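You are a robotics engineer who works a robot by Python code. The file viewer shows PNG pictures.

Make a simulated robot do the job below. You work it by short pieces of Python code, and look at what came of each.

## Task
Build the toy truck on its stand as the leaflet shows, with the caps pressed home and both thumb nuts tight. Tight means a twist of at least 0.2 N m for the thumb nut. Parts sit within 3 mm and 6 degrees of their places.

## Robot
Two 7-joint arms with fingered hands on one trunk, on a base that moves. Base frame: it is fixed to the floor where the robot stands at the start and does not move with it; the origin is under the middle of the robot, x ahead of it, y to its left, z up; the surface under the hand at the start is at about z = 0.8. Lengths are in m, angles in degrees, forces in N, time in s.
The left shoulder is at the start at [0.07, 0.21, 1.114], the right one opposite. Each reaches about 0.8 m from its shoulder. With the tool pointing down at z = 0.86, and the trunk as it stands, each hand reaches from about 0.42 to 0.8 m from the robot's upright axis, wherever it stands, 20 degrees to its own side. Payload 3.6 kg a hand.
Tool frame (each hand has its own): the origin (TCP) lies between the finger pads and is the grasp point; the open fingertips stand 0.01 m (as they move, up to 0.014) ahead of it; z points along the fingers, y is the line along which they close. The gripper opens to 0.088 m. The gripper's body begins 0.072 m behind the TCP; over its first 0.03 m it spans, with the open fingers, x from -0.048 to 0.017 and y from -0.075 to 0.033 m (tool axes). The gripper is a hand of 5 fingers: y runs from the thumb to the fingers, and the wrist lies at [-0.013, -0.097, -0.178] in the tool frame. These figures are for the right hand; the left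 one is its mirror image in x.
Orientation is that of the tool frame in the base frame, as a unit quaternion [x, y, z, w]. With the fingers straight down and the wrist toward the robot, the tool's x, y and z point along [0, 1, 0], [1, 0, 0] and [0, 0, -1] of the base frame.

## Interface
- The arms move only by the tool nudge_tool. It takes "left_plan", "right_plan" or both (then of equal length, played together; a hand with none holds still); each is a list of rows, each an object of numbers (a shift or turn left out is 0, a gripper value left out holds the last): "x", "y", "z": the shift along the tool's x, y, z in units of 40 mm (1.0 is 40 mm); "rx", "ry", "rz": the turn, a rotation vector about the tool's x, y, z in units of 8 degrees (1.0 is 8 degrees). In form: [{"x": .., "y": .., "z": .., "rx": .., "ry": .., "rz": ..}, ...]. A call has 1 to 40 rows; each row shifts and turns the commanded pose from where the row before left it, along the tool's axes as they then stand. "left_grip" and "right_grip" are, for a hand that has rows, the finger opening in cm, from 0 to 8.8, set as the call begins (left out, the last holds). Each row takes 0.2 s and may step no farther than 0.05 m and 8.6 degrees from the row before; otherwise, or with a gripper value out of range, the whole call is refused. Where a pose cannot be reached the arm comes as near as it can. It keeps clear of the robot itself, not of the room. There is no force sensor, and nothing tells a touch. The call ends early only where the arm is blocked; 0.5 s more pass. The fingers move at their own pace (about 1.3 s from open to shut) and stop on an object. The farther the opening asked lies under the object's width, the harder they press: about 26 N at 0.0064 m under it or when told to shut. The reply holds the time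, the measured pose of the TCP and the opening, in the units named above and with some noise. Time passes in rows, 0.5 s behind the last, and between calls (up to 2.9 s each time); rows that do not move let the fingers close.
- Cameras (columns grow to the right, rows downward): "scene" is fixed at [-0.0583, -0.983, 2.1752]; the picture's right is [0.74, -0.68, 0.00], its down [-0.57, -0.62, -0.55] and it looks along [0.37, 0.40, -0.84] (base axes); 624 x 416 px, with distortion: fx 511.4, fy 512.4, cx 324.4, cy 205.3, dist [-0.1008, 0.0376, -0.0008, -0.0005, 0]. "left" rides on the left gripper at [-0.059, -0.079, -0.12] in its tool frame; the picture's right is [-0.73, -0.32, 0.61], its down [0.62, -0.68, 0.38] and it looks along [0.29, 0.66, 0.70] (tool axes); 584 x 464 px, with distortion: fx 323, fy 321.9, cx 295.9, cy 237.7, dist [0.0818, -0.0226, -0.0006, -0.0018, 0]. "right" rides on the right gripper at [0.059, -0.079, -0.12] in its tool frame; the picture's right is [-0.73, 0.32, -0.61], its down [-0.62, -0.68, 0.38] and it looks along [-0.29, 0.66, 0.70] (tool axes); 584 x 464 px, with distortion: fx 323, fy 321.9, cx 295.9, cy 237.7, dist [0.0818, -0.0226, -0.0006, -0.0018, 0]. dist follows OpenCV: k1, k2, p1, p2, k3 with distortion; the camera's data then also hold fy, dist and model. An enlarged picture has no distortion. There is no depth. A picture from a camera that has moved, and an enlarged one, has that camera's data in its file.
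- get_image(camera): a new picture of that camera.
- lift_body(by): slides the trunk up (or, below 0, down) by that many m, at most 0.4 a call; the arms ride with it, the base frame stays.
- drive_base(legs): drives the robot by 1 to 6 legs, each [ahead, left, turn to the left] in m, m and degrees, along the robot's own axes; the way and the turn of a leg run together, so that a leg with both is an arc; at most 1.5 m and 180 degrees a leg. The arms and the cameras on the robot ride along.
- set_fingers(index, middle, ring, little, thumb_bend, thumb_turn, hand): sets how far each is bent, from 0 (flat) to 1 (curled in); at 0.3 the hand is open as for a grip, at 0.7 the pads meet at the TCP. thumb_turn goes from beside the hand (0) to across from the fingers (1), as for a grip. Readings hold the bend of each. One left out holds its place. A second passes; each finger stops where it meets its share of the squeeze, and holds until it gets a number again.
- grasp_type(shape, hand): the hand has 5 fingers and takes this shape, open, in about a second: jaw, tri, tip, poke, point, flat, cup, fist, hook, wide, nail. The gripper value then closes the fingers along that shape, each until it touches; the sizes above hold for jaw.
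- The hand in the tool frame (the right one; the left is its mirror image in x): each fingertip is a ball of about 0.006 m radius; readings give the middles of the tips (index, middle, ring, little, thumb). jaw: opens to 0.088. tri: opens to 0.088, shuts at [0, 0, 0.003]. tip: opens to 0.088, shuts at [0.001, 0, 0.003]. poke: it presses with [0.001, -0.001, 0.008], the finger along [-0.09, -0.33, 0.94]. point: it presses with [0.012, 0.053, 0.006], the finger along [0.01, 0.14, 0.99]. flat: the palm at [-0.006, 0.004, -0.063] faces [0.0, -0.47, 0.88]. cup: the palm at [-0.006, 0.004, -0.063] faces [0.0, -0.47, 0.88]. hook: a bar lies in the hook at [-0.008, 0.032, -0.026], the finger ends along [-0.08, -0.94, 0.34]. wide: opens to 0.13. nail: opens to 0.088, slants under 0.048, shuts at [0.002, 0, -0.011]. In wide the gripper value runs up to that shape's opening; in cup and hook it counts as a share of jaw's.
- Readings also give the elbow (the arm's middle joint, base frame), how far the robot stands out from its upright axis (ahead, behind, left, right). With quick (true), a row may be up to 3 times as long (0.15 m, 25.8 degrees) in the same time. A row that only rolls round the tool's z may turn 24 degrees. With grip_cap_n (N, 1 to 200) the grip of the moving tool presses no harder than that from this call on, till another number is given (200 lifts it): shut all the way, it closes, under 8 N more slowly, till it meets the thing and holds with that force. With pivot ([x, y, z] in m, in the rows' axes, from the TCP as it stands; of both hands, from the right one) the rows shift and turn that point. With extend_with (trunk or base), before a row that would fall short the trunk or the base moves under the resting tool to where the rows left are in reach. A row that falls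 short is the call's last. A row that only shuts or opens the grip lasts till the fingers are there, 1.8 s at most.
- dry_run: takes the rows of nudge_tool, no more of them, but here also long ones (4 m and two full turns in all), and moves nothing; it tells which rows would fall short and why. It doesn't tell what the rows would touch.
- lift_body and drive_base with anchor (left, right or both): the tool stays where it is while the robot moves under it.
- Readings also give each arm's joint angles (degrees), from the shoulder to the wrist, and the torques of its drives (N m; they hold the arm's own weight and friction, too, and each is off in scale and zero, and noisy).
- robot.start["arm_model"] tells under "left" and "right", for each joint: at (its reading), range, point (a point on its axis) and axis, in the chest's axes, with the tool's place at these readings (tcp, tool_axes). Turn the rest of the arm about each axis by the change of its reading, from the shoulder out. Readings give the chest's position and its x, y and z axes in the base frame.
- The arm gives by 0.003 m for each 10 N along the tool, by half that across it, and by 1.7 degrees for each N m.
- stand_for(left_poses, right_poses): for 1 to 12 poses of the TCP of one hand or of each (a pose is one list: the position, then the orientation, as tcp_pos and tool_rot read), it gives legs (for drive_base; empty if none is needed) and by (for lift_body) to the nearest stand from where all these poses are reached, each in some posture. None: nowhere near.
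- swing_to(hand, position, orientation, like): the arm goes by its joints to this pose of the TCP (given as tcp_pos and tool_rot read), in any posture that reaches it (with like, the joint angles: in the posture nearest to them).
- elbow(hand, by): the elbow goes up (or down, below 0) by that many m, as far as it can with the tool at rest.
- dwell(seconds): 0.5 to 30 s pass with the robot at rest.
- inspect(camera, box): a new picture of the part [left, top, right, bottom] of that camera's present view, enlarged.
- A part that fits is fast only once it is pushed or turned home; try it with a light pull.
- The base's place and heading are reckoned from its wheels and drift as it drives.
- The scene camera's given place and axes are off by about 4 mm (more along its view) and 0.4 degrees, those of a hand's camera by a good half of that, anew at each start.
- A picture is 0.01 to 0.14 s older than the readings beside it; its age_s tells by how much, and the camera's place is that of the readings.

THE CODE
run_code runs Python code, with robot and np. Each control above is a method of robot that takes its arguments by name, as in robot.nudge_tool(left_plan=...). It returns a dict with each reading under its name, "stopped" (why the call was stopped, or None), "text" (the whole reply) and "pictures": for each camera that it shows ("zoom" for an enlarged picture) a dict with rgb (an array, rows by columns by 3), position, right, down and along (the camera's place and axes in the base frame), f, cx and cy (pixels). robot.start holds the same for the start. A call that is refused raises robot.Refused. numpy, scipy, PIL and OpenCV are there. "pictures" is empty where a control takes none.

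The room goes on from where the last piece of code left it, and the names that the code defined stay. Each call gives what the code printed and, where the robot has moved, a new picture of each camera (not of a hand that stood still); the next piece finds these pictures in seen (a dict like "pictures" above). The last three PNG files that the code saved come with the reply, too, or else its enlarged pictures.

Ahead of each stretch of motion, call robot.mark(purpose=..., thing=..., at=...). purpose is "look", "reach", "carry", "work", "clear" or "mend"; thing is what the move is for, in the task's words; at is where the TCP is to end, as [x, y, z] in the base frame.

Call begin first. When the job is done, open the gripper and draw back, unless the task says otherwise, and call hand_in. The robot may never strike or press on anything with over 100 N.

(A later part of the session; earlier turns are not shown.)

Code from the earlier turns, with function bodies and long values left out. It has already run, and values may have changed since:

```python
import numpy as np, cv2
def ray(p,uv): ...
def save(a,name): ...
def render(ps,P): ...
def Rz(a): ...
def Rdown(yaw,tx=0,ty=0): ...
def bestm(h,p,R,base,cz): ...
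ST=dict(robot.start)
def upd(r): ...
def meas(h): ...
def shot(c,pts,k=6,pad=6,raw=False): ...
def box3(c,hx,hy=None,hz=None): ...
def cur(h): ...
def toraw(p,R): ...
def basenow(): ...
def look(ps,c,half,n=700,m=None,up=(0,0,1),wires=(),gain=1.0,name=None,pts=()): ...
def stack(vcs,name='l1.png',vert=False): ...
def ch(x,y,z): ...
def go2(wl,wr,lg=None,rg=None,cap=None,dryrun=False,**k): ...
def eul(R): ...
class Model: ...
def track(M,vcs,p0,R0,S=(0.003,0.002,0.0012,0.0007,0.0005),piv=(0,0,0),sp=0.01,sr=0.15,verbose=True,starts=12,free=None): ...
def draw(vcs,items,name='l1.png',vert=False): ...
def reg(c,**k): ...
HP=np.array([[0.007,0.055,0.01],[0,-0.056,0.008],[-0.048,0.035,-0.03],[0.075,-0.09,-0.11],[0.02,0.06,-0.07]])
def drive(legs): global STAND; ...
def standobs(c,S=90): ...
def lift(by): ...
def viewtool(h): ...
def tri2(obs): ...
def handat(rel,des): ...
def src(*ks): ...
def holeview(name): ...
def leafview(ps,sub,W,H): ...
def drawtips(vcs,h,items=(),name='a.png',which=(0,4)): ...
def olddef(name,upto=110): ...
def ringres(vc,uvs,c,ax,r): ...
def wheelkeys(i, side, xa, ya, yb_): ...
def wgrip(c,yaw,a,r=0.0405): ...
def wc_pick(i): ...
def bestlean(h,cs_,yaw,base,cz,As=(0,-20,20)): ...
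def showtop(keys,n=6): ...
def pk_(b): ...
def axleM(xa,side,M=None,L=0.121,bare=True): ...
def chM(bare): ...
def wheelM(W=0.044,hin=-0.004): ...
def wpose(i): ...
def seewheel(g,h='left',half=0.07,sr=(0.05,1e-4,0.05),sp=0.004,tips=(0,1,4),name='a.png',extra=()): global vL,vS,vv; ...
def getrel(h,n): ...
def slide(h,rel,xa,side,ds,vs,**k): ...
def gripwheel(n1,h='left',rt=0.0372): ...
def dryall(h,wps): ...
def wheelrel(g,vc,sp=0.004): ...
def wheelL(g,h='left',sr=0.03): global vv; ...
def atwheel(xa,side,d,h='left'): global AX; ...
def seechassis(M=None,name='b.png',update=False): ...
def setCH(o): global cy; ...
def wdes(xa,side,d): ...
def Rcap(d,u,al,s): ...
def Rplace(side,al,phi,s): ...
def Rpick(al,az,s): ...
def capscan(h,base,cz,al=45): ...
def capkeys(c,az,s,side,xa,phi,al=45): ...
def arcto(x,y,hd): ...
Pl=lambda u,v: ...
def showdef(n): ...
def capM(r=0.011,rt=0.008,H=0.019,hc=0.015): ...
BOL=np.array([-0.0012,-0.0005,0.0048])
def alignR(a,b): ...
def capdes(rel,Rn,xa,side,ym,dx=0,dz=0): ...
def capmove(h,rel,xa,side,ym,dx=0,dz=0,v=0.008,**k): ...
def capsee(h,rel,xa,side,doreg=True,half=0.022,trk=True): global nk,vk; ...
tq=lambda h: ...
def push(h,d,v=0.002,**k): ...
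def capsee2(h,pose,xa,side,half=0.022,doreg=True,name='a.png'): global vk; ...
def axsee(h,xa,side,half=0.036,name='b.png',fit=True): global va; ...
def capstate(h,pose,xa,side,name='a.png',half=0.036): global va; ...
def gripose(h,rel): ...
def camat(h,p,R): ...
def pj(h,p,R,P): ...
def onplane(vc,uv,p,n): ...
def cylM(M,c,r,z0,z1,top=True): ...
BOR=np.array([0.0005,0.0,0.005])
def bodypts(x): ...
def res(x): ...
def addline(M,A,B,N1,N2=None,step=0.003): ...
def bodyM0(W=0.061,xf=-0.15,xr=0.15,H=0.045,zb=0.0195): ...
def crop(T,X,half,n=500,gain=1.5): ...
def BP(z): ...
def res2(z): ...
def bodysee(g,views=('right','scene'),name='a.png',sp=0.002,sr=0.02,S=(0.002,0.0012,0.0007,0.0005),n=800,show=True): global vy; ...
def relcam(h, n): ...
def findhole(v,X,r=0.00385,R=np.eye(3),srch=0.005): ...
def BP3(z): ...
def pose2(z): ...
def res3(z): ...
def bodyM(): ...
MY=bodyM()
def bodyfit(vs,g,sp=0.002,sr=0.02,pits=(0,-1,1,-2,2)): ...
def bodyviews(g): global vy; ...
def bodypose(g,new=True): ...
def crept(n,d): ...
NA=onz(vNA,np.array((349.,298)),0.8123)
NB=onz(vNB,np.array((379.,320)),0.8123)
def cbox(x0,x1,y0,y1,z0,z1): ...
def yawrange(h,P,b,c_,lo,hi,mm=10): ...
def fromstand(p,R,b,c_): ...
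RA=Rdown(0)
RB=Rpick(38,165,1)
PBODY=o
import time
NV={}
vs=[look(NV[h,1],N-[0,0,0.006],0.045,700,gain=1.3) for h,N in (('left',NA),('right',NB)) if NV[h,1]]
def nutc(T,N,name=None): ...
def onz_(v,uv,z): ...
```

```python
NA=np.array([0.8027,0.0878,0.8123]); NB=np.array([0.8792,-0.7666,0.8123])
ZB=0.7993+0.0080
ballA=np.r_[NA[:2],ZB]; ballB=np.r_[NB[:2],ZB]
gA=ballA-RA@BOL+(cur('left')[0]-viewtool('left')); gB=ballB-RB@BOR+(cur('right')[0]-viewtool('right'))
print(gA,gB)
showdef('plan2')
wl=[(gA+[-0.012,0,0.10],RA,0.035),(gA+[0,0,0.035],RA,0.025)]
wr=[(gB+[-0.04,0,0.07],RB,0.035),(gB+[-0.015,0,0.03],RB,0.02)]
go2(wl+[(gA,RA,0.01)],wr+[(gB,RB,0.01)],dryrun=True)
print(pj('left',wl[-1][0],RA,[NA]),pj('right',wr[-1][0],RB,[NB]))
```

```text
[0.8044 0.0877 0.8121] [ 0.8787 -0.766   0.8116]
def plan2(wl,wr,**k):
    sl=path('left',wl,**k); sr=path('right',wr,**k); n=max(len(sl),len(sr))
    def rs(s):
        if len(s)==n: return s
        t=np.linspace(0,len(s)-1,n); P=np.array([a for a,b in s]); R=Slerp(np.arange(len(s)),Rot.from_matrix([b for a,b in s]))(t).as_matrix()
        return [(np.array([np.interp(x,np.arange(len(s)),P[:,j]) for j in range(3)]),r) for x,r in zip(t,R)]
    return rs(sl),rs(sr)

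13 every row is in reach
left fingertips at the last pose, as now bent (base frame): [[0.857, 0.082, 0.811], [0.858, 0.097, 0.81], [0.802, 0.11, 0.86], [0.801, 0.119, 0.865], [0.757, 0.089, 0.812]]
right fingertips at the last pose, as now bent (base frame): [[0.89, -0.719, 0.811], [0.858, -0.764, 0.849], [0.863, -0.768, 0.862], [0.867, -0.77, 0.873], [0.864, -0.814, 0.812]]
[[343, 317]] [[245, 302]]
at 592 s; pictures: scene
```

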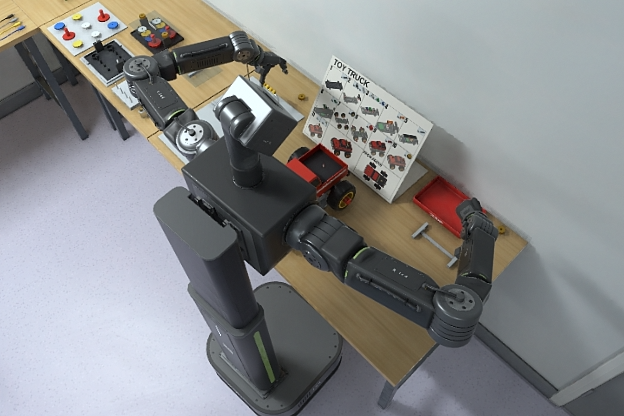

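```python
robot.mark(purpose='reach',thing='both thumb nuts',at=[float(v) for v in toraw(gA,RA)[0]])
wl=[(gA+[-0.012,0,0.10],RA,0.03),(gA+[0,0,0.028],RA,0.02)]
wr=[(gB+[-0.04,0,0.07],RB,0.03),(gB+[-0.012,0,0.026],RB,0.02)]
go2(wl,wr,lg=0.044,rg=0.044)
vs=[]
for h,N in (('left',NA),('right',NB)):
    c=N-[0,0,0.006]
    NV[h,2]=shot(h,box3(c+[0,0,0.01],0.045,0.045,0.03),k=4)
    v,uv,s=nutc(NV[h,2],N); print(h,np.round(s,2),onz_(v,uv,0.8123).round(4),'viewtool',viewtool(h).round(4),'tips',ST[h+'_fingertips'])
    vc=look(NV[h,2],c+[0,0,0.012],0.045,700,gain=1.4); drawtips([vc],h,which=(0,1,4) if h=='left' else (0,4)); vs.append(vc)
stack(vs,'a.png')
```

```text
left t 595.9 at [0.8052 0.0896 0.8404] err mm [0.8 1.9 0.3] deg [0.   0.16 0.01] grip 0.0436 q [76.0, 51.3, -105.0, 56.9, 97.5, -26.5, -0.7] cz 1.2062
right t 595.9 at [ 0.8668 -0.7637  0.8391] err mm [0.2 2.3 1.5] deg [-0.02  0.07 -0.03] grip 0.0441 q [31.6, 47.3, -23.2, 58.6, -87.4, 48.5, 70.6] cz 1.2062
left 0.77 [0.8039 0.089  0.8123] viewtool [0.805  0.089  0.8405] tips [[-0.0066, 0.0276, 0.003], [0.0072, 0.0282, 0.0024], [0.0209, -0.0063, -0.0458], [0.0305, -0.0069, -0.0507], [-0.0001, -0.0285, 0.0023]]
right 0.83 [ 0.8813 -0.767   0.8123] viewtool [ 0.8651 -0.7654  0.8391] tips [[0.0004, 0.0285, 0.0041], [-0.0076, -0.0026, -0.0397], [-0.0212, -0.0057, -0.0467], [-0.0294, -0.0069, -0.0521], [-0.0006, -0.0287, 0.0039]]
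at 596 s; pictures: scene, right, left, a.png
```

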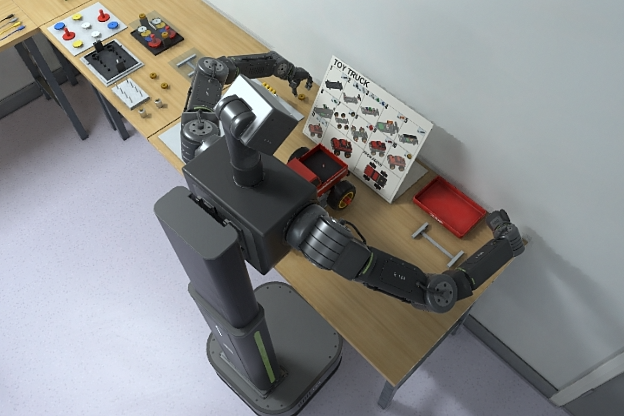

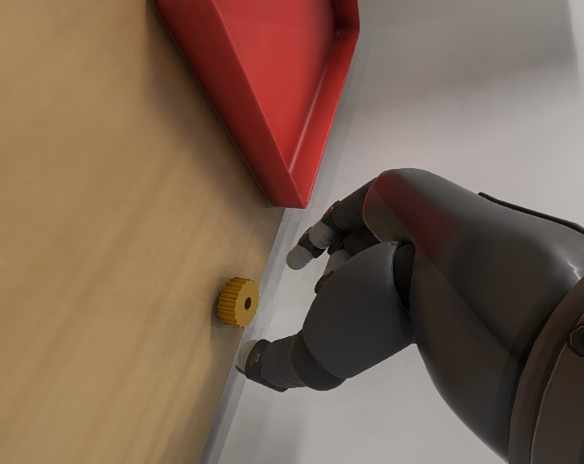

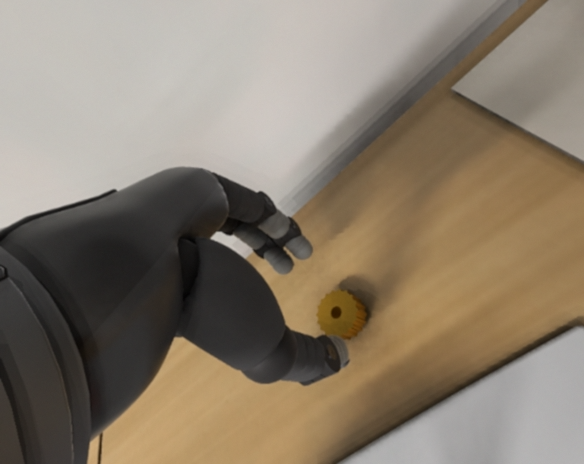

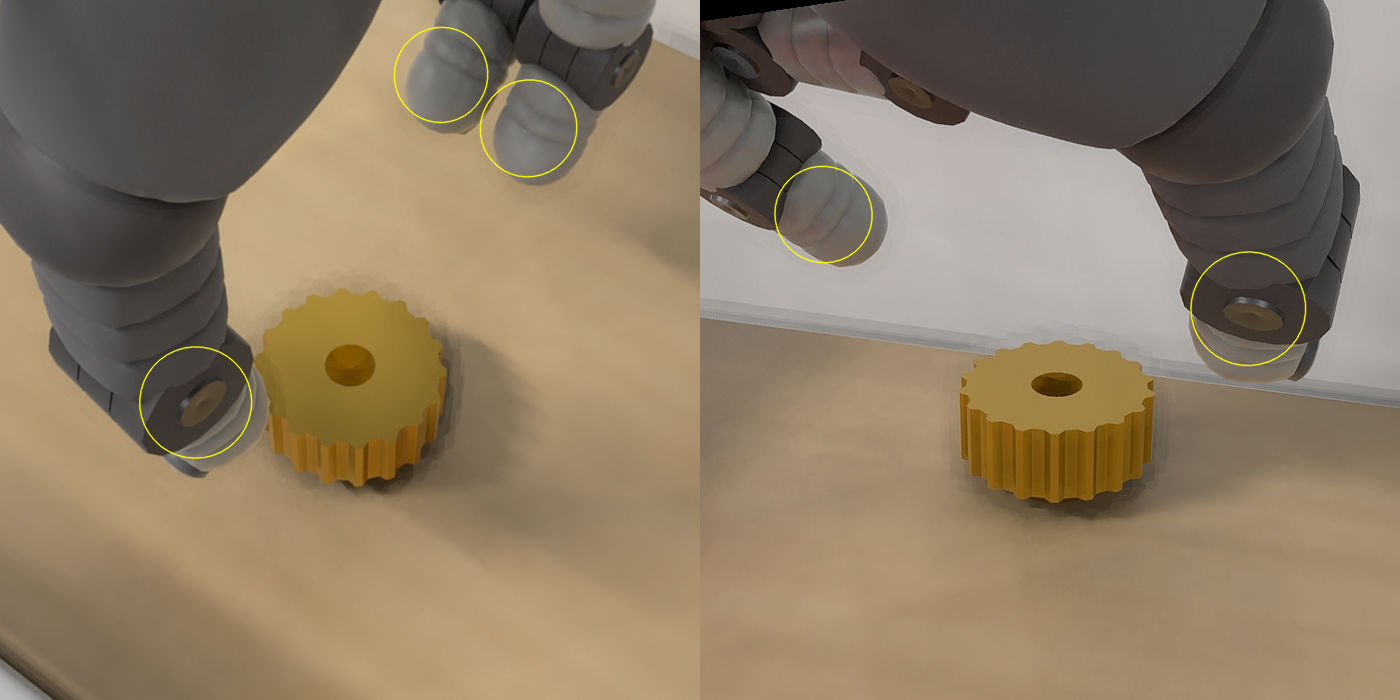

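```python
import inspect as _i
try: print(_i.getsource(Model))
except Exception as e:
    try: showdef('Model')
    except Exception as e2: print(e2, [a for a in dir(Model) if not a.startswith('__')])
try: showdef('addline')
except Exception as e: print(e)
def rect(T,c,half,n=800):
    g=np.linspace(-half,half,n); X=np.stack([c[0]-g[:,None]+0*g[None],c[1]-g[None]+0*g[:,None],np.full((n,n),c[2])],-1)
    return render(T,X)
ims=[rect(NV['left',1],NA,0.016,700),rect(NV['left',2],np.r_[0.8039,0.089,0.8123],0.016,700)]
save(np.hstack(ims),'a.png')
```

```text
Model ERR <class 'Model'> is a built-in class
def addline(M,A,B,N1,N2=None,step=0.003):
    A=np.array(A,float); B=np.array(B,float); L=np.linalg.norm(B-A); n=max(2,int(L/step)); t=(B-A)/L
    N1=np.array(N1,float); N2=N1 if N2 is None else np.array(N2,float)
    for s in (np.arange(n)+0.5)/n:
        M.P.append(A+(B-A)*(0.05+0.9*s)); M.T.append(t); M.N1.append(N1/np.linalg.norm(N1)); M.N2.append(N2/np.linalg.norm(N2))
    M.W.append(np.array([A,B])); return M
at 596 s; pictures: a.png
```

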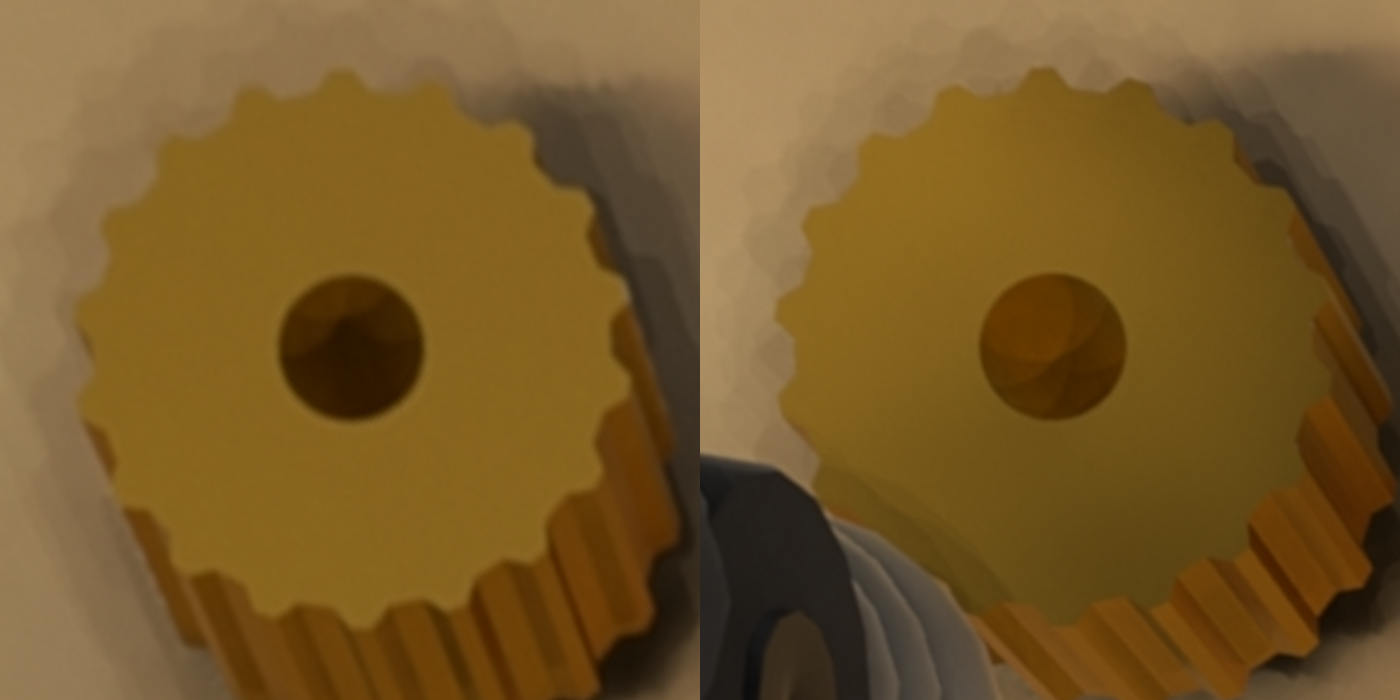

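```python
def nutmodel(H=0.011,rt=0.01275,rc=0.01195,a1=2.2,a2=5.8,vert=True,bottom=True):
    M=Model().ring((0,0,0),0.0034,2,1,24)
    pol=lambda a,r,z: np.array([r*np.cos(np.radians(a)),r*np.sin(np.radians(a)),z])
    for k in range(18):
        t=20*k; Q=[(t-a2,rc),(t-a1,rt),(t+a1,rt),(t+a2,rc),(t+20-a2,rc)]
        out=pol(t,1,0)
        for (a,r),(b,s) in zip(Q[:-1],Q[1:]):
            addline(M,pol(a,r,0),pol(b,s,0),(0,0,1))
        if bottom: addline(M,pol(t-a1,rt,-H),pol(t+a1,rt,-H),out)
        if vert:
            for a in (t-a1,t+a1): addline(M,pol(a,rt,0),pol(a,rt,-H),out,step=0.004)
    return M
MN=nutmodel()
def fitnut(vcs,p0,R0=np.eye(3),sr=np.radians(0.3),sp=0.003,M=None,phases=range(0,20,4),S=(0.0015,0.0008,0.0005,0.0003,0.0002)):
    import io,contextlib
    M=MN if M is None else M; best=None
    for ph in phases:
        f=io.StringIO()
        with contextlib.redirect_stdout(f):
            p,R=track(M,vcs,p0,R0@Rz(ph),S=S,sp=sp,sr=np.array([sr,sr,0.2]),starts=3)
        t=f.getvalue(); sc=np.mean([float(x) for x in t.split('score')[1].replace('[',' ').replace(']',' ').split()])
        if best is None or sc>best[0]: best=(sc,p,R,t)
    print(best[3].strip()); return best[1],best[2]
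res={}
for h,N,k in (('left',NA,1),('right',NB,1),('left',np.r_[0.8039,0.089,0.8123],2),('right',np.r_[0.8813,-0.767,0.8123],2)):
    v=look(NV[h,k],N-[0,0,0.004],0.018,700,gain=1.3); p,R=fitnut([v],N); res[h,k]=(v,p,R); print(h,k,p.round(4))
    draw([v],[(MN,p,R)])
stack([res['left',2][0],res['right',2][0]],'a.png')
```

```text
track dp [-0.1 -0.2  0.2] +- [1.4 0.5 2. ] drot [-0.   0.  -1.8] +- [0.5 0.5 0.6] score [0.75]
left 1 [0.8026 0.0876 0.8125]
track dp [ 0.4 -0.  -0.5] +- [2.  0.1 1.6] drot [ 0.  0. -5.] +- [0.5 0.5 0.7] score [0.77]
right 1 [ 0.8796 -0.7666  0.8118]
track dp [ 0.3 -0.  -0.3] +- [0.6 0.4 1. ] drot [ 0.  -0.   2.3] +- [0.5 0.5 0.6] score [0.7]
left 2 [0.8042 0.089  0.812 ]
track dp [-0.8 -0.1  0.4] +- [1.3 0.4 0.7] drot [ 0.   0.  -5.2] +- [0.4 0.4 0.7] score [0.78]
right 2 [ 0.8805 -0.7671  0.8127]
at 596 s; pictures: l1.png, a.png
```

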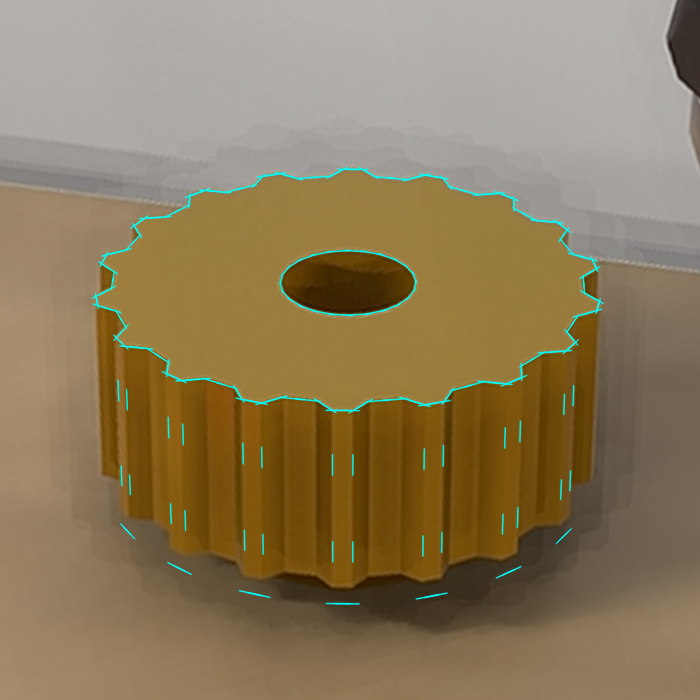

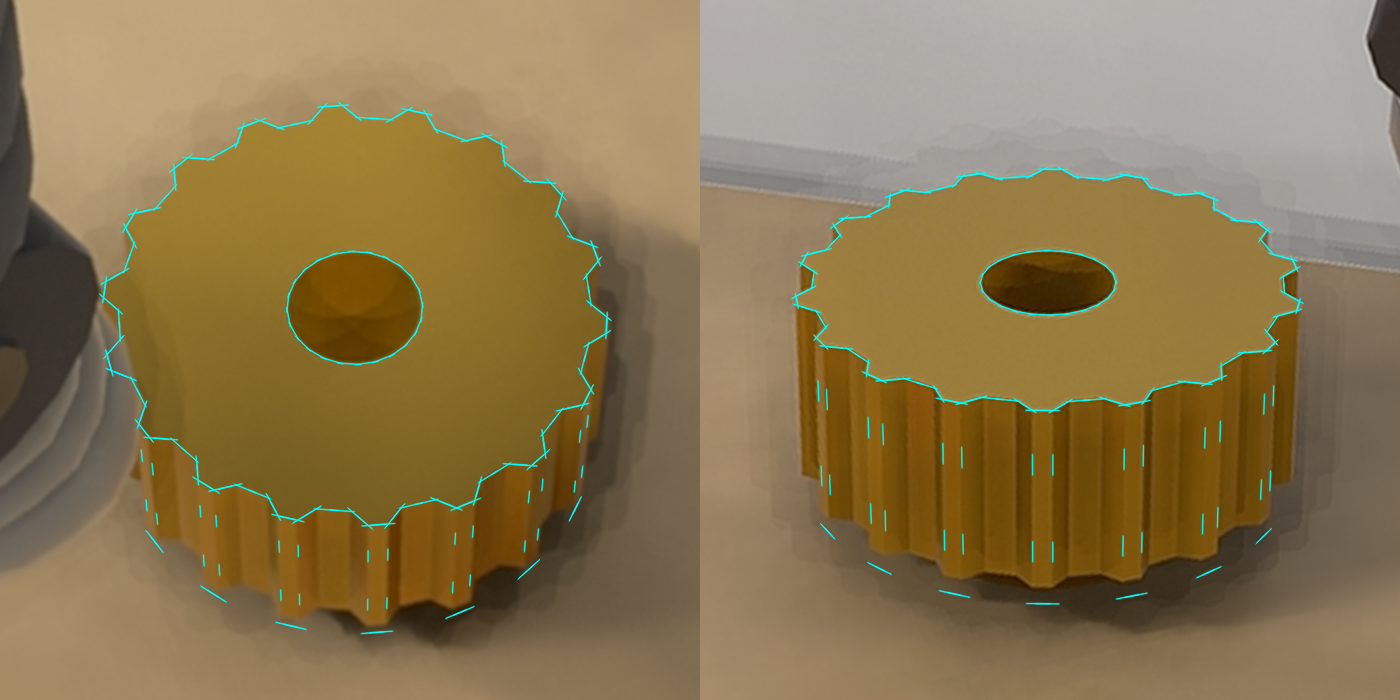

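```python
MN=nutmodel(H=0.010)
nA=fitnut([res['left',2][0]],res['left',2][1],phases=[2]); nB=fitnut([res['right',2][0]],res['right',2][1],phases=[-5])
print(nA[0],nB[0])
BOT=np.array([-0.001,0.0,0.004])
gA=np.r_[nA[0][:2],0.8072]-RA@BOT+(cur('left')[0]-viewtool('left'))
gB=np.r_[nB[0][:2],0.8074]-RB@BOR+(cur('right')[0]-viewtool('right'))
print(gA-cur('left')[0],gB-cur('right')[0])
go2([(gA+[0,0,0.01],RA,0.01),(gA,RA,0.006)],[(gB+[-0.003,0,0.01],RB,0.01),(gB,RB,0.006)],lg=0.038,rg=0.038)
vs=[]
for h,N in (('left',nA),('right',nB)):
    T=shot(h,box3(N[0],0.035,0.035,0.025),k=4)
    v=look(T,N[0]-[0,0,0.004],0.018,700,gain=1.3); n=fitnut([v],N[0],N[1],phases=[0]); print(h,n[0].round(4),'rel',(getrel(h,n)[0]*1e3).round(1),ST[h+'_fingertips'])
    vc=look(T,N[0],0.035,700,gain=1.4); drawtips([vc],h,[(MN,*n)],which=(0,1,4) if h=='left' else (0,4)); vs.append(vc)
stack(vs,'a.png')
```

```text
track dp [-0.2 -0.1  0.3] +- [0.5 0.4 1. ] drot [-0.   0.   0.3] +- [0.5 0.5 0.6] score [0.72]
track dp [-0.3 -0.1  0.2] +- [1.1 0.3 0.6] drot [ 0.   0.  -0.3] +- [0.4 0.4 0.7] score [0.82]
[0.804  0.0888 0.8122] [ 0.8802 -0.7672  0.8129]
[-0.0009  0.0009 -0.0293] [ 0.0125 -0.0011 -0.0274]
left t 597.8 at [0.8035 0.0902 0.812 ] err mm [0.  1.6 1.2] deg [0.08 0.24 0.01] grip 0.0364 q [73.1, 48.7, -106.0, 52.3, 103.1, -23.6, -5.8] cz 1.2017
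right t 597.8 at [ 0.88   -0.7657  0.8117] err mm [0.9 1.4 1.6] deg [-0.02  0.07 -0.03] grip 0.0381 q [36.4, 42.3, -23.5, 47.0, -86.2, 49.3, 62.0] cz 1.2017
track dp [-0.3 -0.4 -0.1] +- [0.5 0.4 0.8] drot [-0.   0.  -0.1] +- [0.5 0.5 0.6] score [0.72]
left [0.8038 0.0884 0.8122] rel [-1.3  0.1 -1.1] [[-0.0068, 0.0242, 0.003], [0.0071, 0.0242, 0.0038], [0.0208, -0.0065, -0.0465], [0.0306, -0.0076, -0.0524], [-0.0006, -0.0258, 0.0029]]
track dp [ 0.  -0.7  2. ] +- [1.  0.3 0.4] drot [0.  0.  0.1] +- [0.4 0.4 0.7] score [0.84]
right [ 0.8802 -0.7678  0.8149] rel [-1.4  0.8  0.4] [[0.0002, 0.0246, 0.0023], [-0.0073, -0.0033, -0.0388], [-0.0212, -0.0057, -0.0467], [-0.0309, -0.007, -0.0523], [0.0001, -0.025, 0.001]]
at 598 s; pictures: scene, right, left, a.png
```

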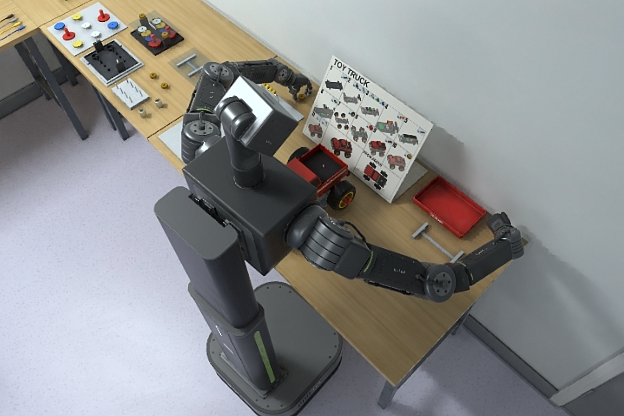

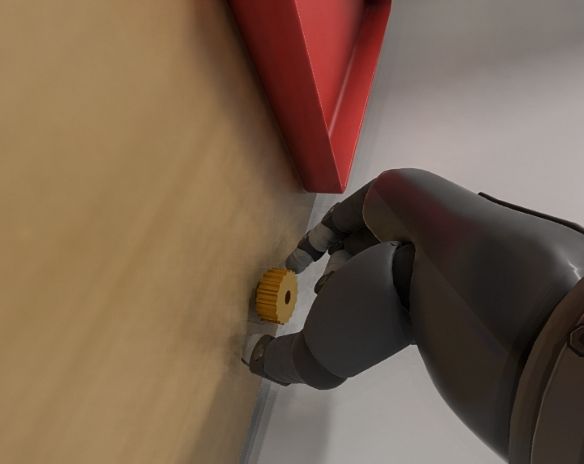

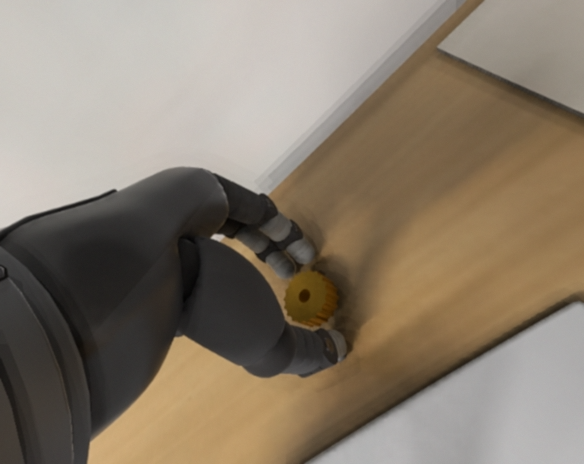

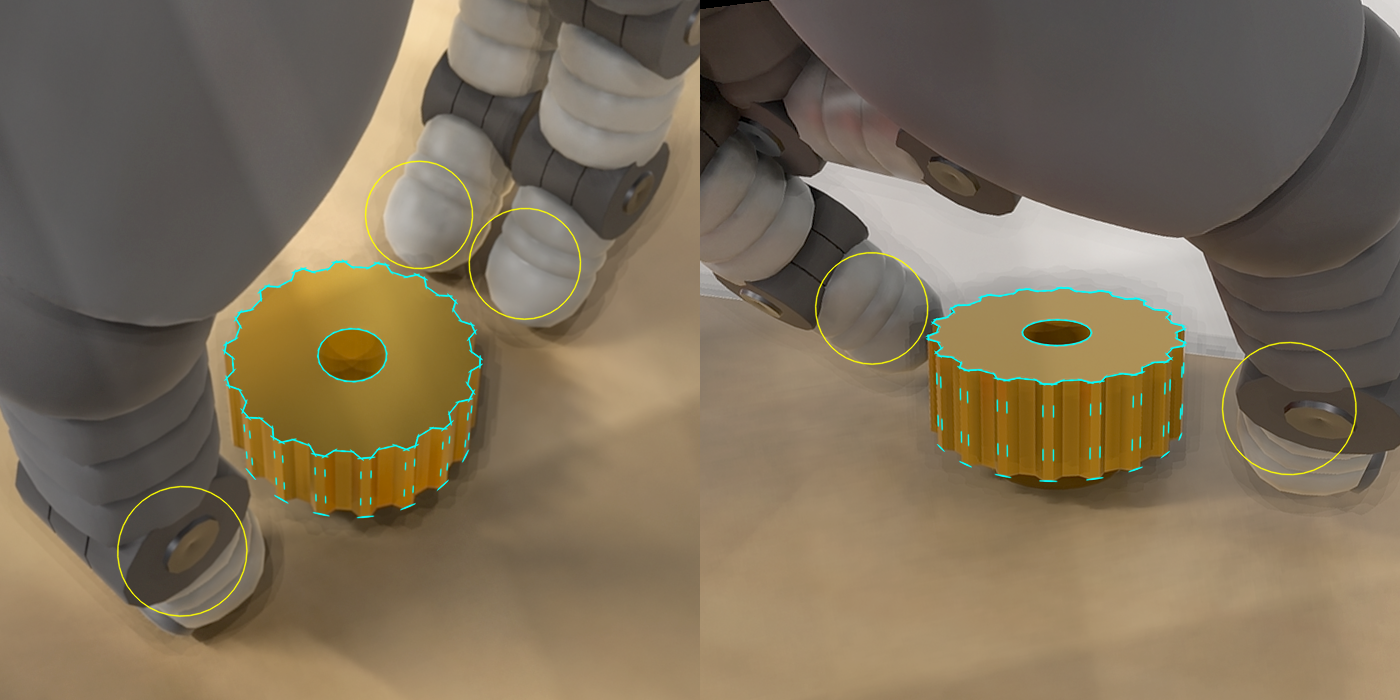

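```python
r=upd(robot.nudge_tool(left_plan=[{'x':0}],right_plan=[{'x':0}],left_grip=0,right_grip=0,grip_cap_n=12))
def seenut(h,n,sr=np.radians(6),half=0.035,k=4,phases=[0],which=None):
    T=shot(h,box3(n[0],0.035,0.035,0.025),k=k)
    v=look(T,n[0]-n[1][:,2]*0.004,0.018,700,gain=1.3); n2=fitnut([v],n[0],n[1],phases=phases,sr=sr)
    rel=getrel(h,n2)
    print(h,'nut',n2[0].round(4),'axis',np.degrees(n2[1][:2,2]).round(1),'rel',(rel[0]*1e3).round(1),rel[1][:,2].round(3),'w',ST[h+'_grip_width'])
    vc=look(T,n2[0],half,700,gain=1.4); drawtips([vc],h,[(MN,*n2)],which=which or ((0,1,4) if ST[h+'_shape']=='tri' else (0,4)))
    return n2,rel,vc
nA,relA,va=seenut('left',nA); nB,relB,vb=seenut('right',(nB[0]+[0,0,0.001],nB[1]))
print(ST['left_fingertips'],ST['right_fingertips'],ST['left_shape'])
stack([va,vb],'a.png')
```

```text
track dp [ 1.3 -0.7  0.7] +- [0.8 0.5 1.1] drot [-1.1  1.3  2.7] +- [1.2 1.3 0.8] score [0.6]
left nut [0.8054 0.0882 0.8129] axis [1.3 1.1] rel [-1.5  1.6 -1.8] [ 0.019  0.023 -1.   ] w 0.0175
track dp [-1.8 -0.7  1.1] +- [1.2 0.5 0.6] drot [-1.2 -0.5 -0.3] +- [0.7 0.5 0.8] score [0.71]
right nut [ 0.8784 -0.7679  0.815 ] axis [-0.4  1.1] rel [-0.3  0.3 -0.8] [-0.606  0.017 -0.796] w 0.0223
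[[-0.0074, 0.0146, 0.0035], [0.0081, 0.0139, 0.0039], [0.0204, -0.0058, -0.0522], [0.03, -0.0072, -0.0569], [-0.0005, -0.0164, 0.0018]] [[0.0001, 0.0166, 0.003], [-0.0068, -0.0028, -0.045], [-0.021, -0.0055, -0.0511], [-0.0299, -0.0075, -0.0553], [-0.0002, -0.0145, 0.0019]] tri
at 600 s; pictures: scene, right, left, a.png
```

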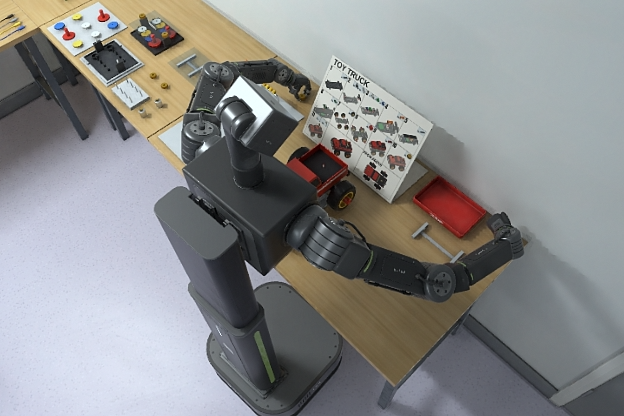

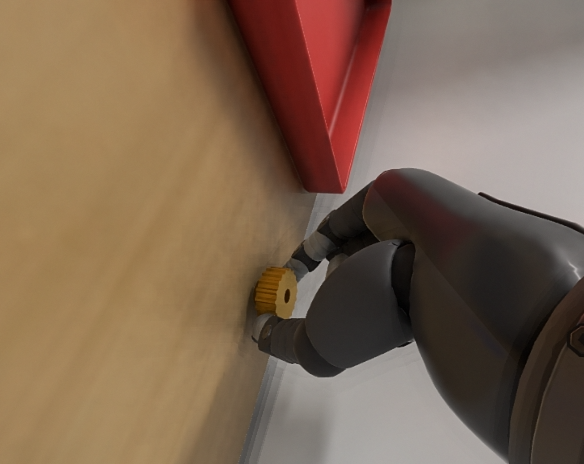

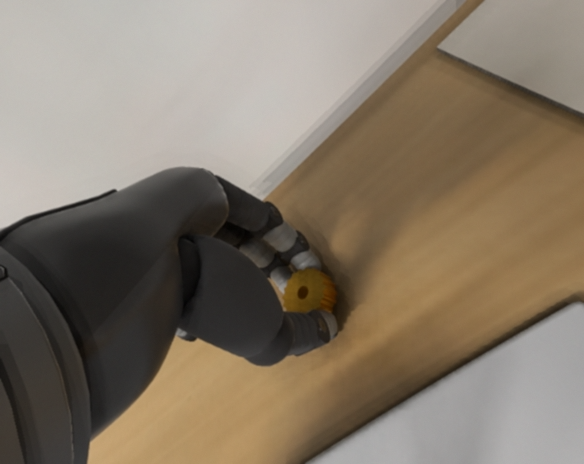

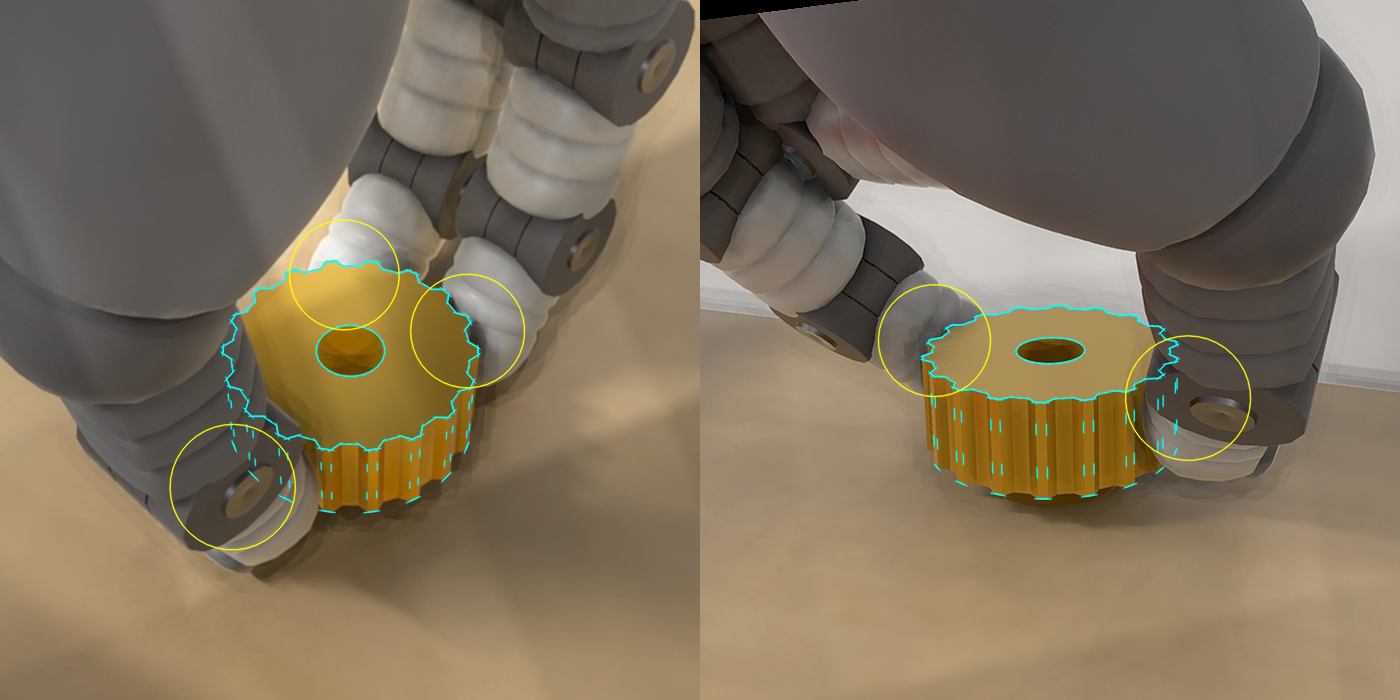

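```python
PH=ch(-0.105,0,0.948); PBd=ch(0.105,0,0.923)
def rng(h,P,Rf,b,c_,lo,hi,mm=10,st=15):
    ys=np.arange(lo,hi+1,st); ok=np.array([bestm(h,P,Rf(y),b,c_)>mm for y in ys]); best=(0,0,0); i=0
    while i<len(ys):
        if ok[i]:
            j=i
            while j+1<len(ys) and ok[j+1]: j+=1
            if ys[j]-ys[i]>best[0]: best=(int(ys[j]-ys[i]),int(ys[i]),int(ys[j]))
            i=j
        i+=1
    return best
t0=time.time()
for b in [(0.04,-0.28,0),(0.07,-0.28,0),(0.07,-0.22,0),(0.10,-0.25,0)]:
    for c_ in (1.25,1.33):
        print(b,c_,'R hood lean',rng('right',PH,lambda a:Rpick(38,a,1),b,c_,60,360),'R hood',rng('right',PH,Rdown,b,c_,-45,270),'L bed',rng('left',PBd,Rdown,b,c_,-240,75),round(time.time()-t0))
print(HP.round(3))
```

```text
(0.04, -0.28, 0) 1.25 R hood lean (90, 210, 300) R hood (135, 60, 195) L bed (165, -120, 45) 0
(0.04, -0.28, 0) 1.33 R hood lean (180, 120, 300) R hood (180, 30, 210) L bed (165, -120, 45) 0
(0.07, -0.28, 0) 1.25 R hood lean (75, 225, 300) R hood (120, 90, 210) L bed (180, -135, 45) 0
(0.07, -0.28, 0) 1.33 R hood lean (180, 120, 300) R hood (165, 45, 210) L bed (165, -135, 30) 1
(0.07, -0.22, 0) 1.25 R hood lean (60, 240, 300) R hood (150, 105, 255) L bed (150, -120, 30) 1
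(0.07, -0.22, 0) 1.33 R hood lean (105, 195, 300) R hood (165, 60, 225) L bed (150, -120, 30) 1
(0.1, -0.25, 0) 1.25 R hood lean (75, 240, 315) R hood (135, 105, 240) L bed (165, -135, 30) 1
(0.1, -0.25, 0) 1.33 R hood lean (105, 210, 315) R hood (150, 75, 225) L bed (165, -135, 30) 1
[[ 0.007  0.055  0.01 ]
 [ 0.    -0.056  0.008]
 [-0.048  0.035 -0.03 ]
 [ 0.075 -0.09  -0.11 ]
 [ 0.02   0.06  -0.07 ]]
at 600 s; pictures: none, as the robot has not moved
```

```python
robot.mark(purpose='carry',thing='both thumb nuts',at=[float(v) for v in toraw(PH,RA)[0]])
pl,_=cur('left'); pr,_=cur('right')
go2([(pl+[0,0,0.012],RA,0.008),(pl+[-0.005,0,0.05],RA,0.02)],[(pr+[-0.002,0,0.012],RB,0.008),(pr+[-0.02,0,0.05],RB,0.02)])
print(ST['left_grip_width'],ST['right_grip_width'])
lift(1.333-ST['chest position'][2])
nA,relA,va=seenut('left',gripose('left',relA)); nB,relB,vb=seenut('right',gripose('right',relB))
stack([va,vb],'a.png')
```

```text
left t 601.5 at [0.7977 0.0902 0.8616] err mm [-0.8  1.7  0.8] deg [0.   0.16 0.01] grip 0.0175 q [80.9, 54.4, -108.4, 62.5, 95.2, -27.7, 3.5] cz 1.2017
right t 601.5 at [ 0.86   -0.7662  0.8625] err mm [0.9 0.9 2.4] deg [-0.13  0.09 -0.07] grip 0.0225 q [30.6, 51.3, -23.6, 64.9, -87.5, 48.9, 76.1] cz 1.2017
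0.0175 0.0225
left t 603.5 at [0.7986 0.0903 0.9901] err mm [ 0.1  1.8 -2. ] deg [ 0.08  0.24 -0.07] grip 0.0175 q [82.3, 54.2, -110.9, 62.5, 96.9, -27.0, 3.0] cz 1.3322
right t 603.5 at [ 0.8595 -0.7658  0.9914] err mm [ 0.4  1.3 -0. ] deg [-0.11  0.23 -0.06] grip 0.0227 q [30.2, 51.1, -22.7, 65.0, -88.0, 49.3, 76.1] cz 1.3322
track dp [ 0.4  0.8 -0.5] +- [0.8 0.5 1.1] drot [-0.2  0.  -1.2] +- [1.  1.2 0.7] score [0.65]
left nut [0.8009 0.0895 0.9923] axis [1.3 1.3] rel [-0.7  2.  -1.3] [ 0.022  0.023 -0.999] w 0.0175
track dp [ 0.2 -0.6 -0.5] +- [1.3 0.5 0.6] drot [ 0.  -0.6  0.3] +- [0.7 0.6 0.9] score [0.71]
right nut [ 0.8599 -0.7688  0.9913] axis [-1.   1.1] rel [-0.2 -0.2 -0.1] [-0.598  0.014 -0.801] w 0.0227
at 604 s; pictures: scene, right, left, a.png
```

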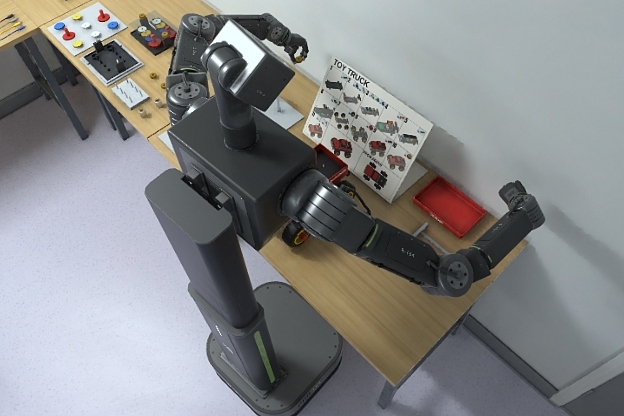

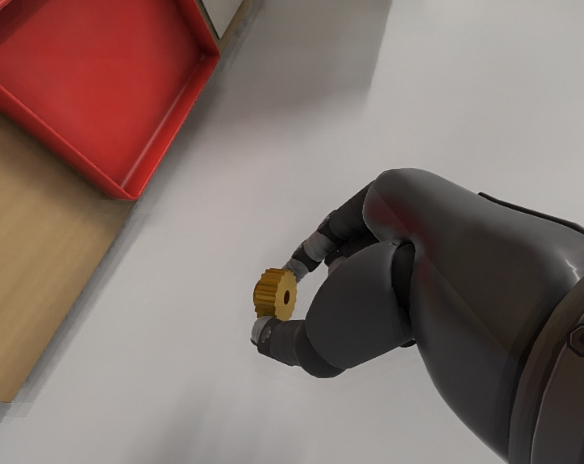

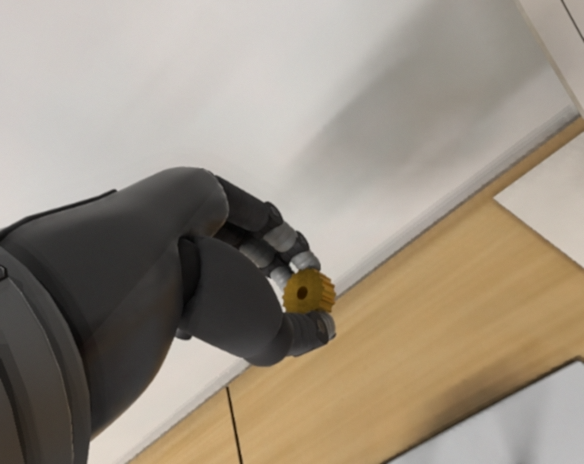

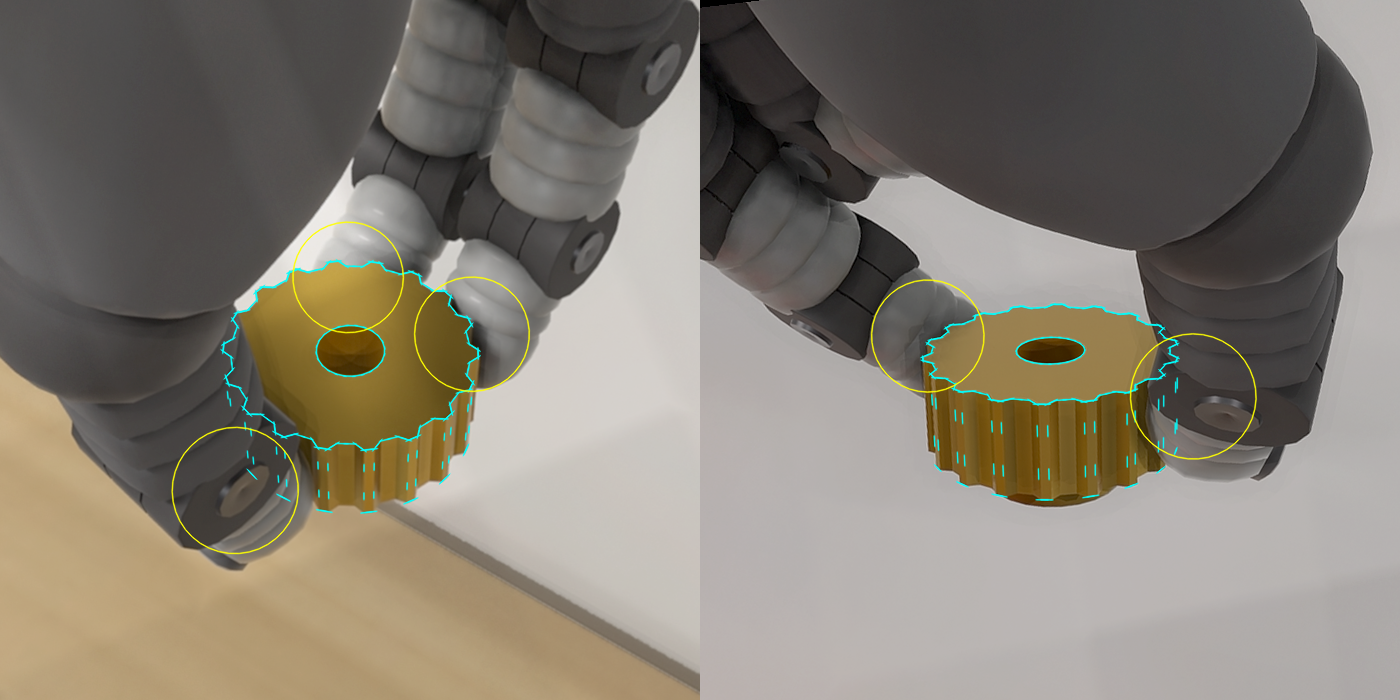

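```python
drive(arcto(0.05,-0.285,0))
for c in ('left','right'): print(c,standobs(c))
print(basenow())
for h in ('left','right'): print(h,cur(h)[0].round(4),eul(cur(h)[1]),ST[h+'_grip_width'],ST[h+'_joint angles'])
save(np.zeros((8,8,3),np.uint8),'z.png')
```

```text
base [0.0532, -0.2794, -0.4] cz 1.3315 []
_tmp no match
left False
_tmp 92 leaflet points
stand 6 [-4.05  1.04  0.58] +- [1.08 0.98 0.13] cost 5.4
right True
((np.float64(0.04926385232724168), np.float64(-0.2828487083730993), -0.4), 1.3315)
left [0.6797 0.1379 0.9913] [-179.84    0.01   84.74] 0.0175 [82.5, 54.3, -110.9, 62.6, 96.8, -27.1, 3.2]
right [ 0.6617 -0.7215  0.9917] [-179.74   37.75  159.97] 0.0227 [30.3, 51.2, -22.7, 65.3, -88.1, 49.4, 76.4]
at 606 s; pictures: scene, right, left, z.png
```

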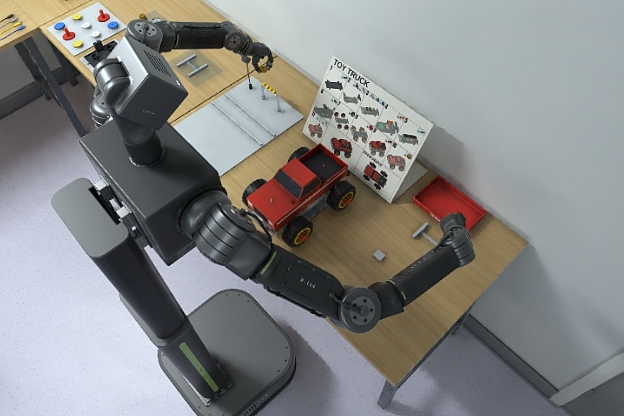

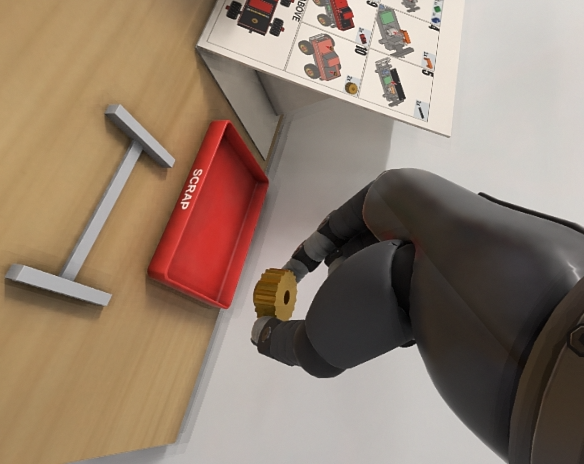

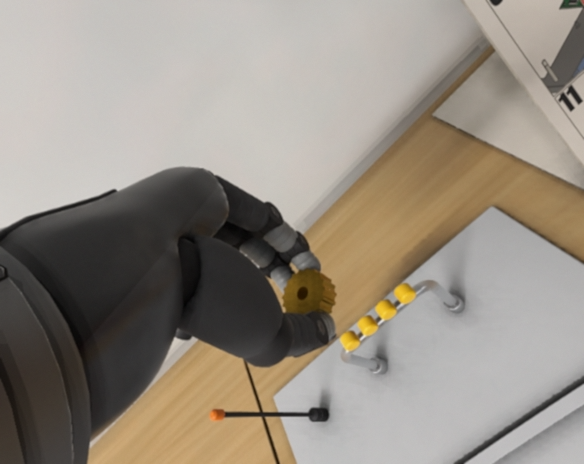

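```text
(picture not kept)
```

```python
RBc=np.array([0.6975,0.138,0.85]); ANc=np.array([0.6948,0.2583,0.87])
TRB2=shot('left',np.vstack([box3(RBc,0.02,0.06,0.05),box3(ANc,0.015,0.015,0.075)]),k=6)
v1=look(TRB2,RBc,0.075,800,gain=1.3); v2=look(TRB2,ANc,0.09,800,gain=1.3); stack([v1,v2],'a.png')
TS=shot('scene',box3(ch(0,0,0.93),0.17,0.08,0.05),k=6)
v=look(TS,ch(0,0,0.93),0.18,1300,900,gain=1.3); draw([v],[(MY,*PBODY)],'b.png')
```

```text
at 606 s; pictures: a.png, b.png
```

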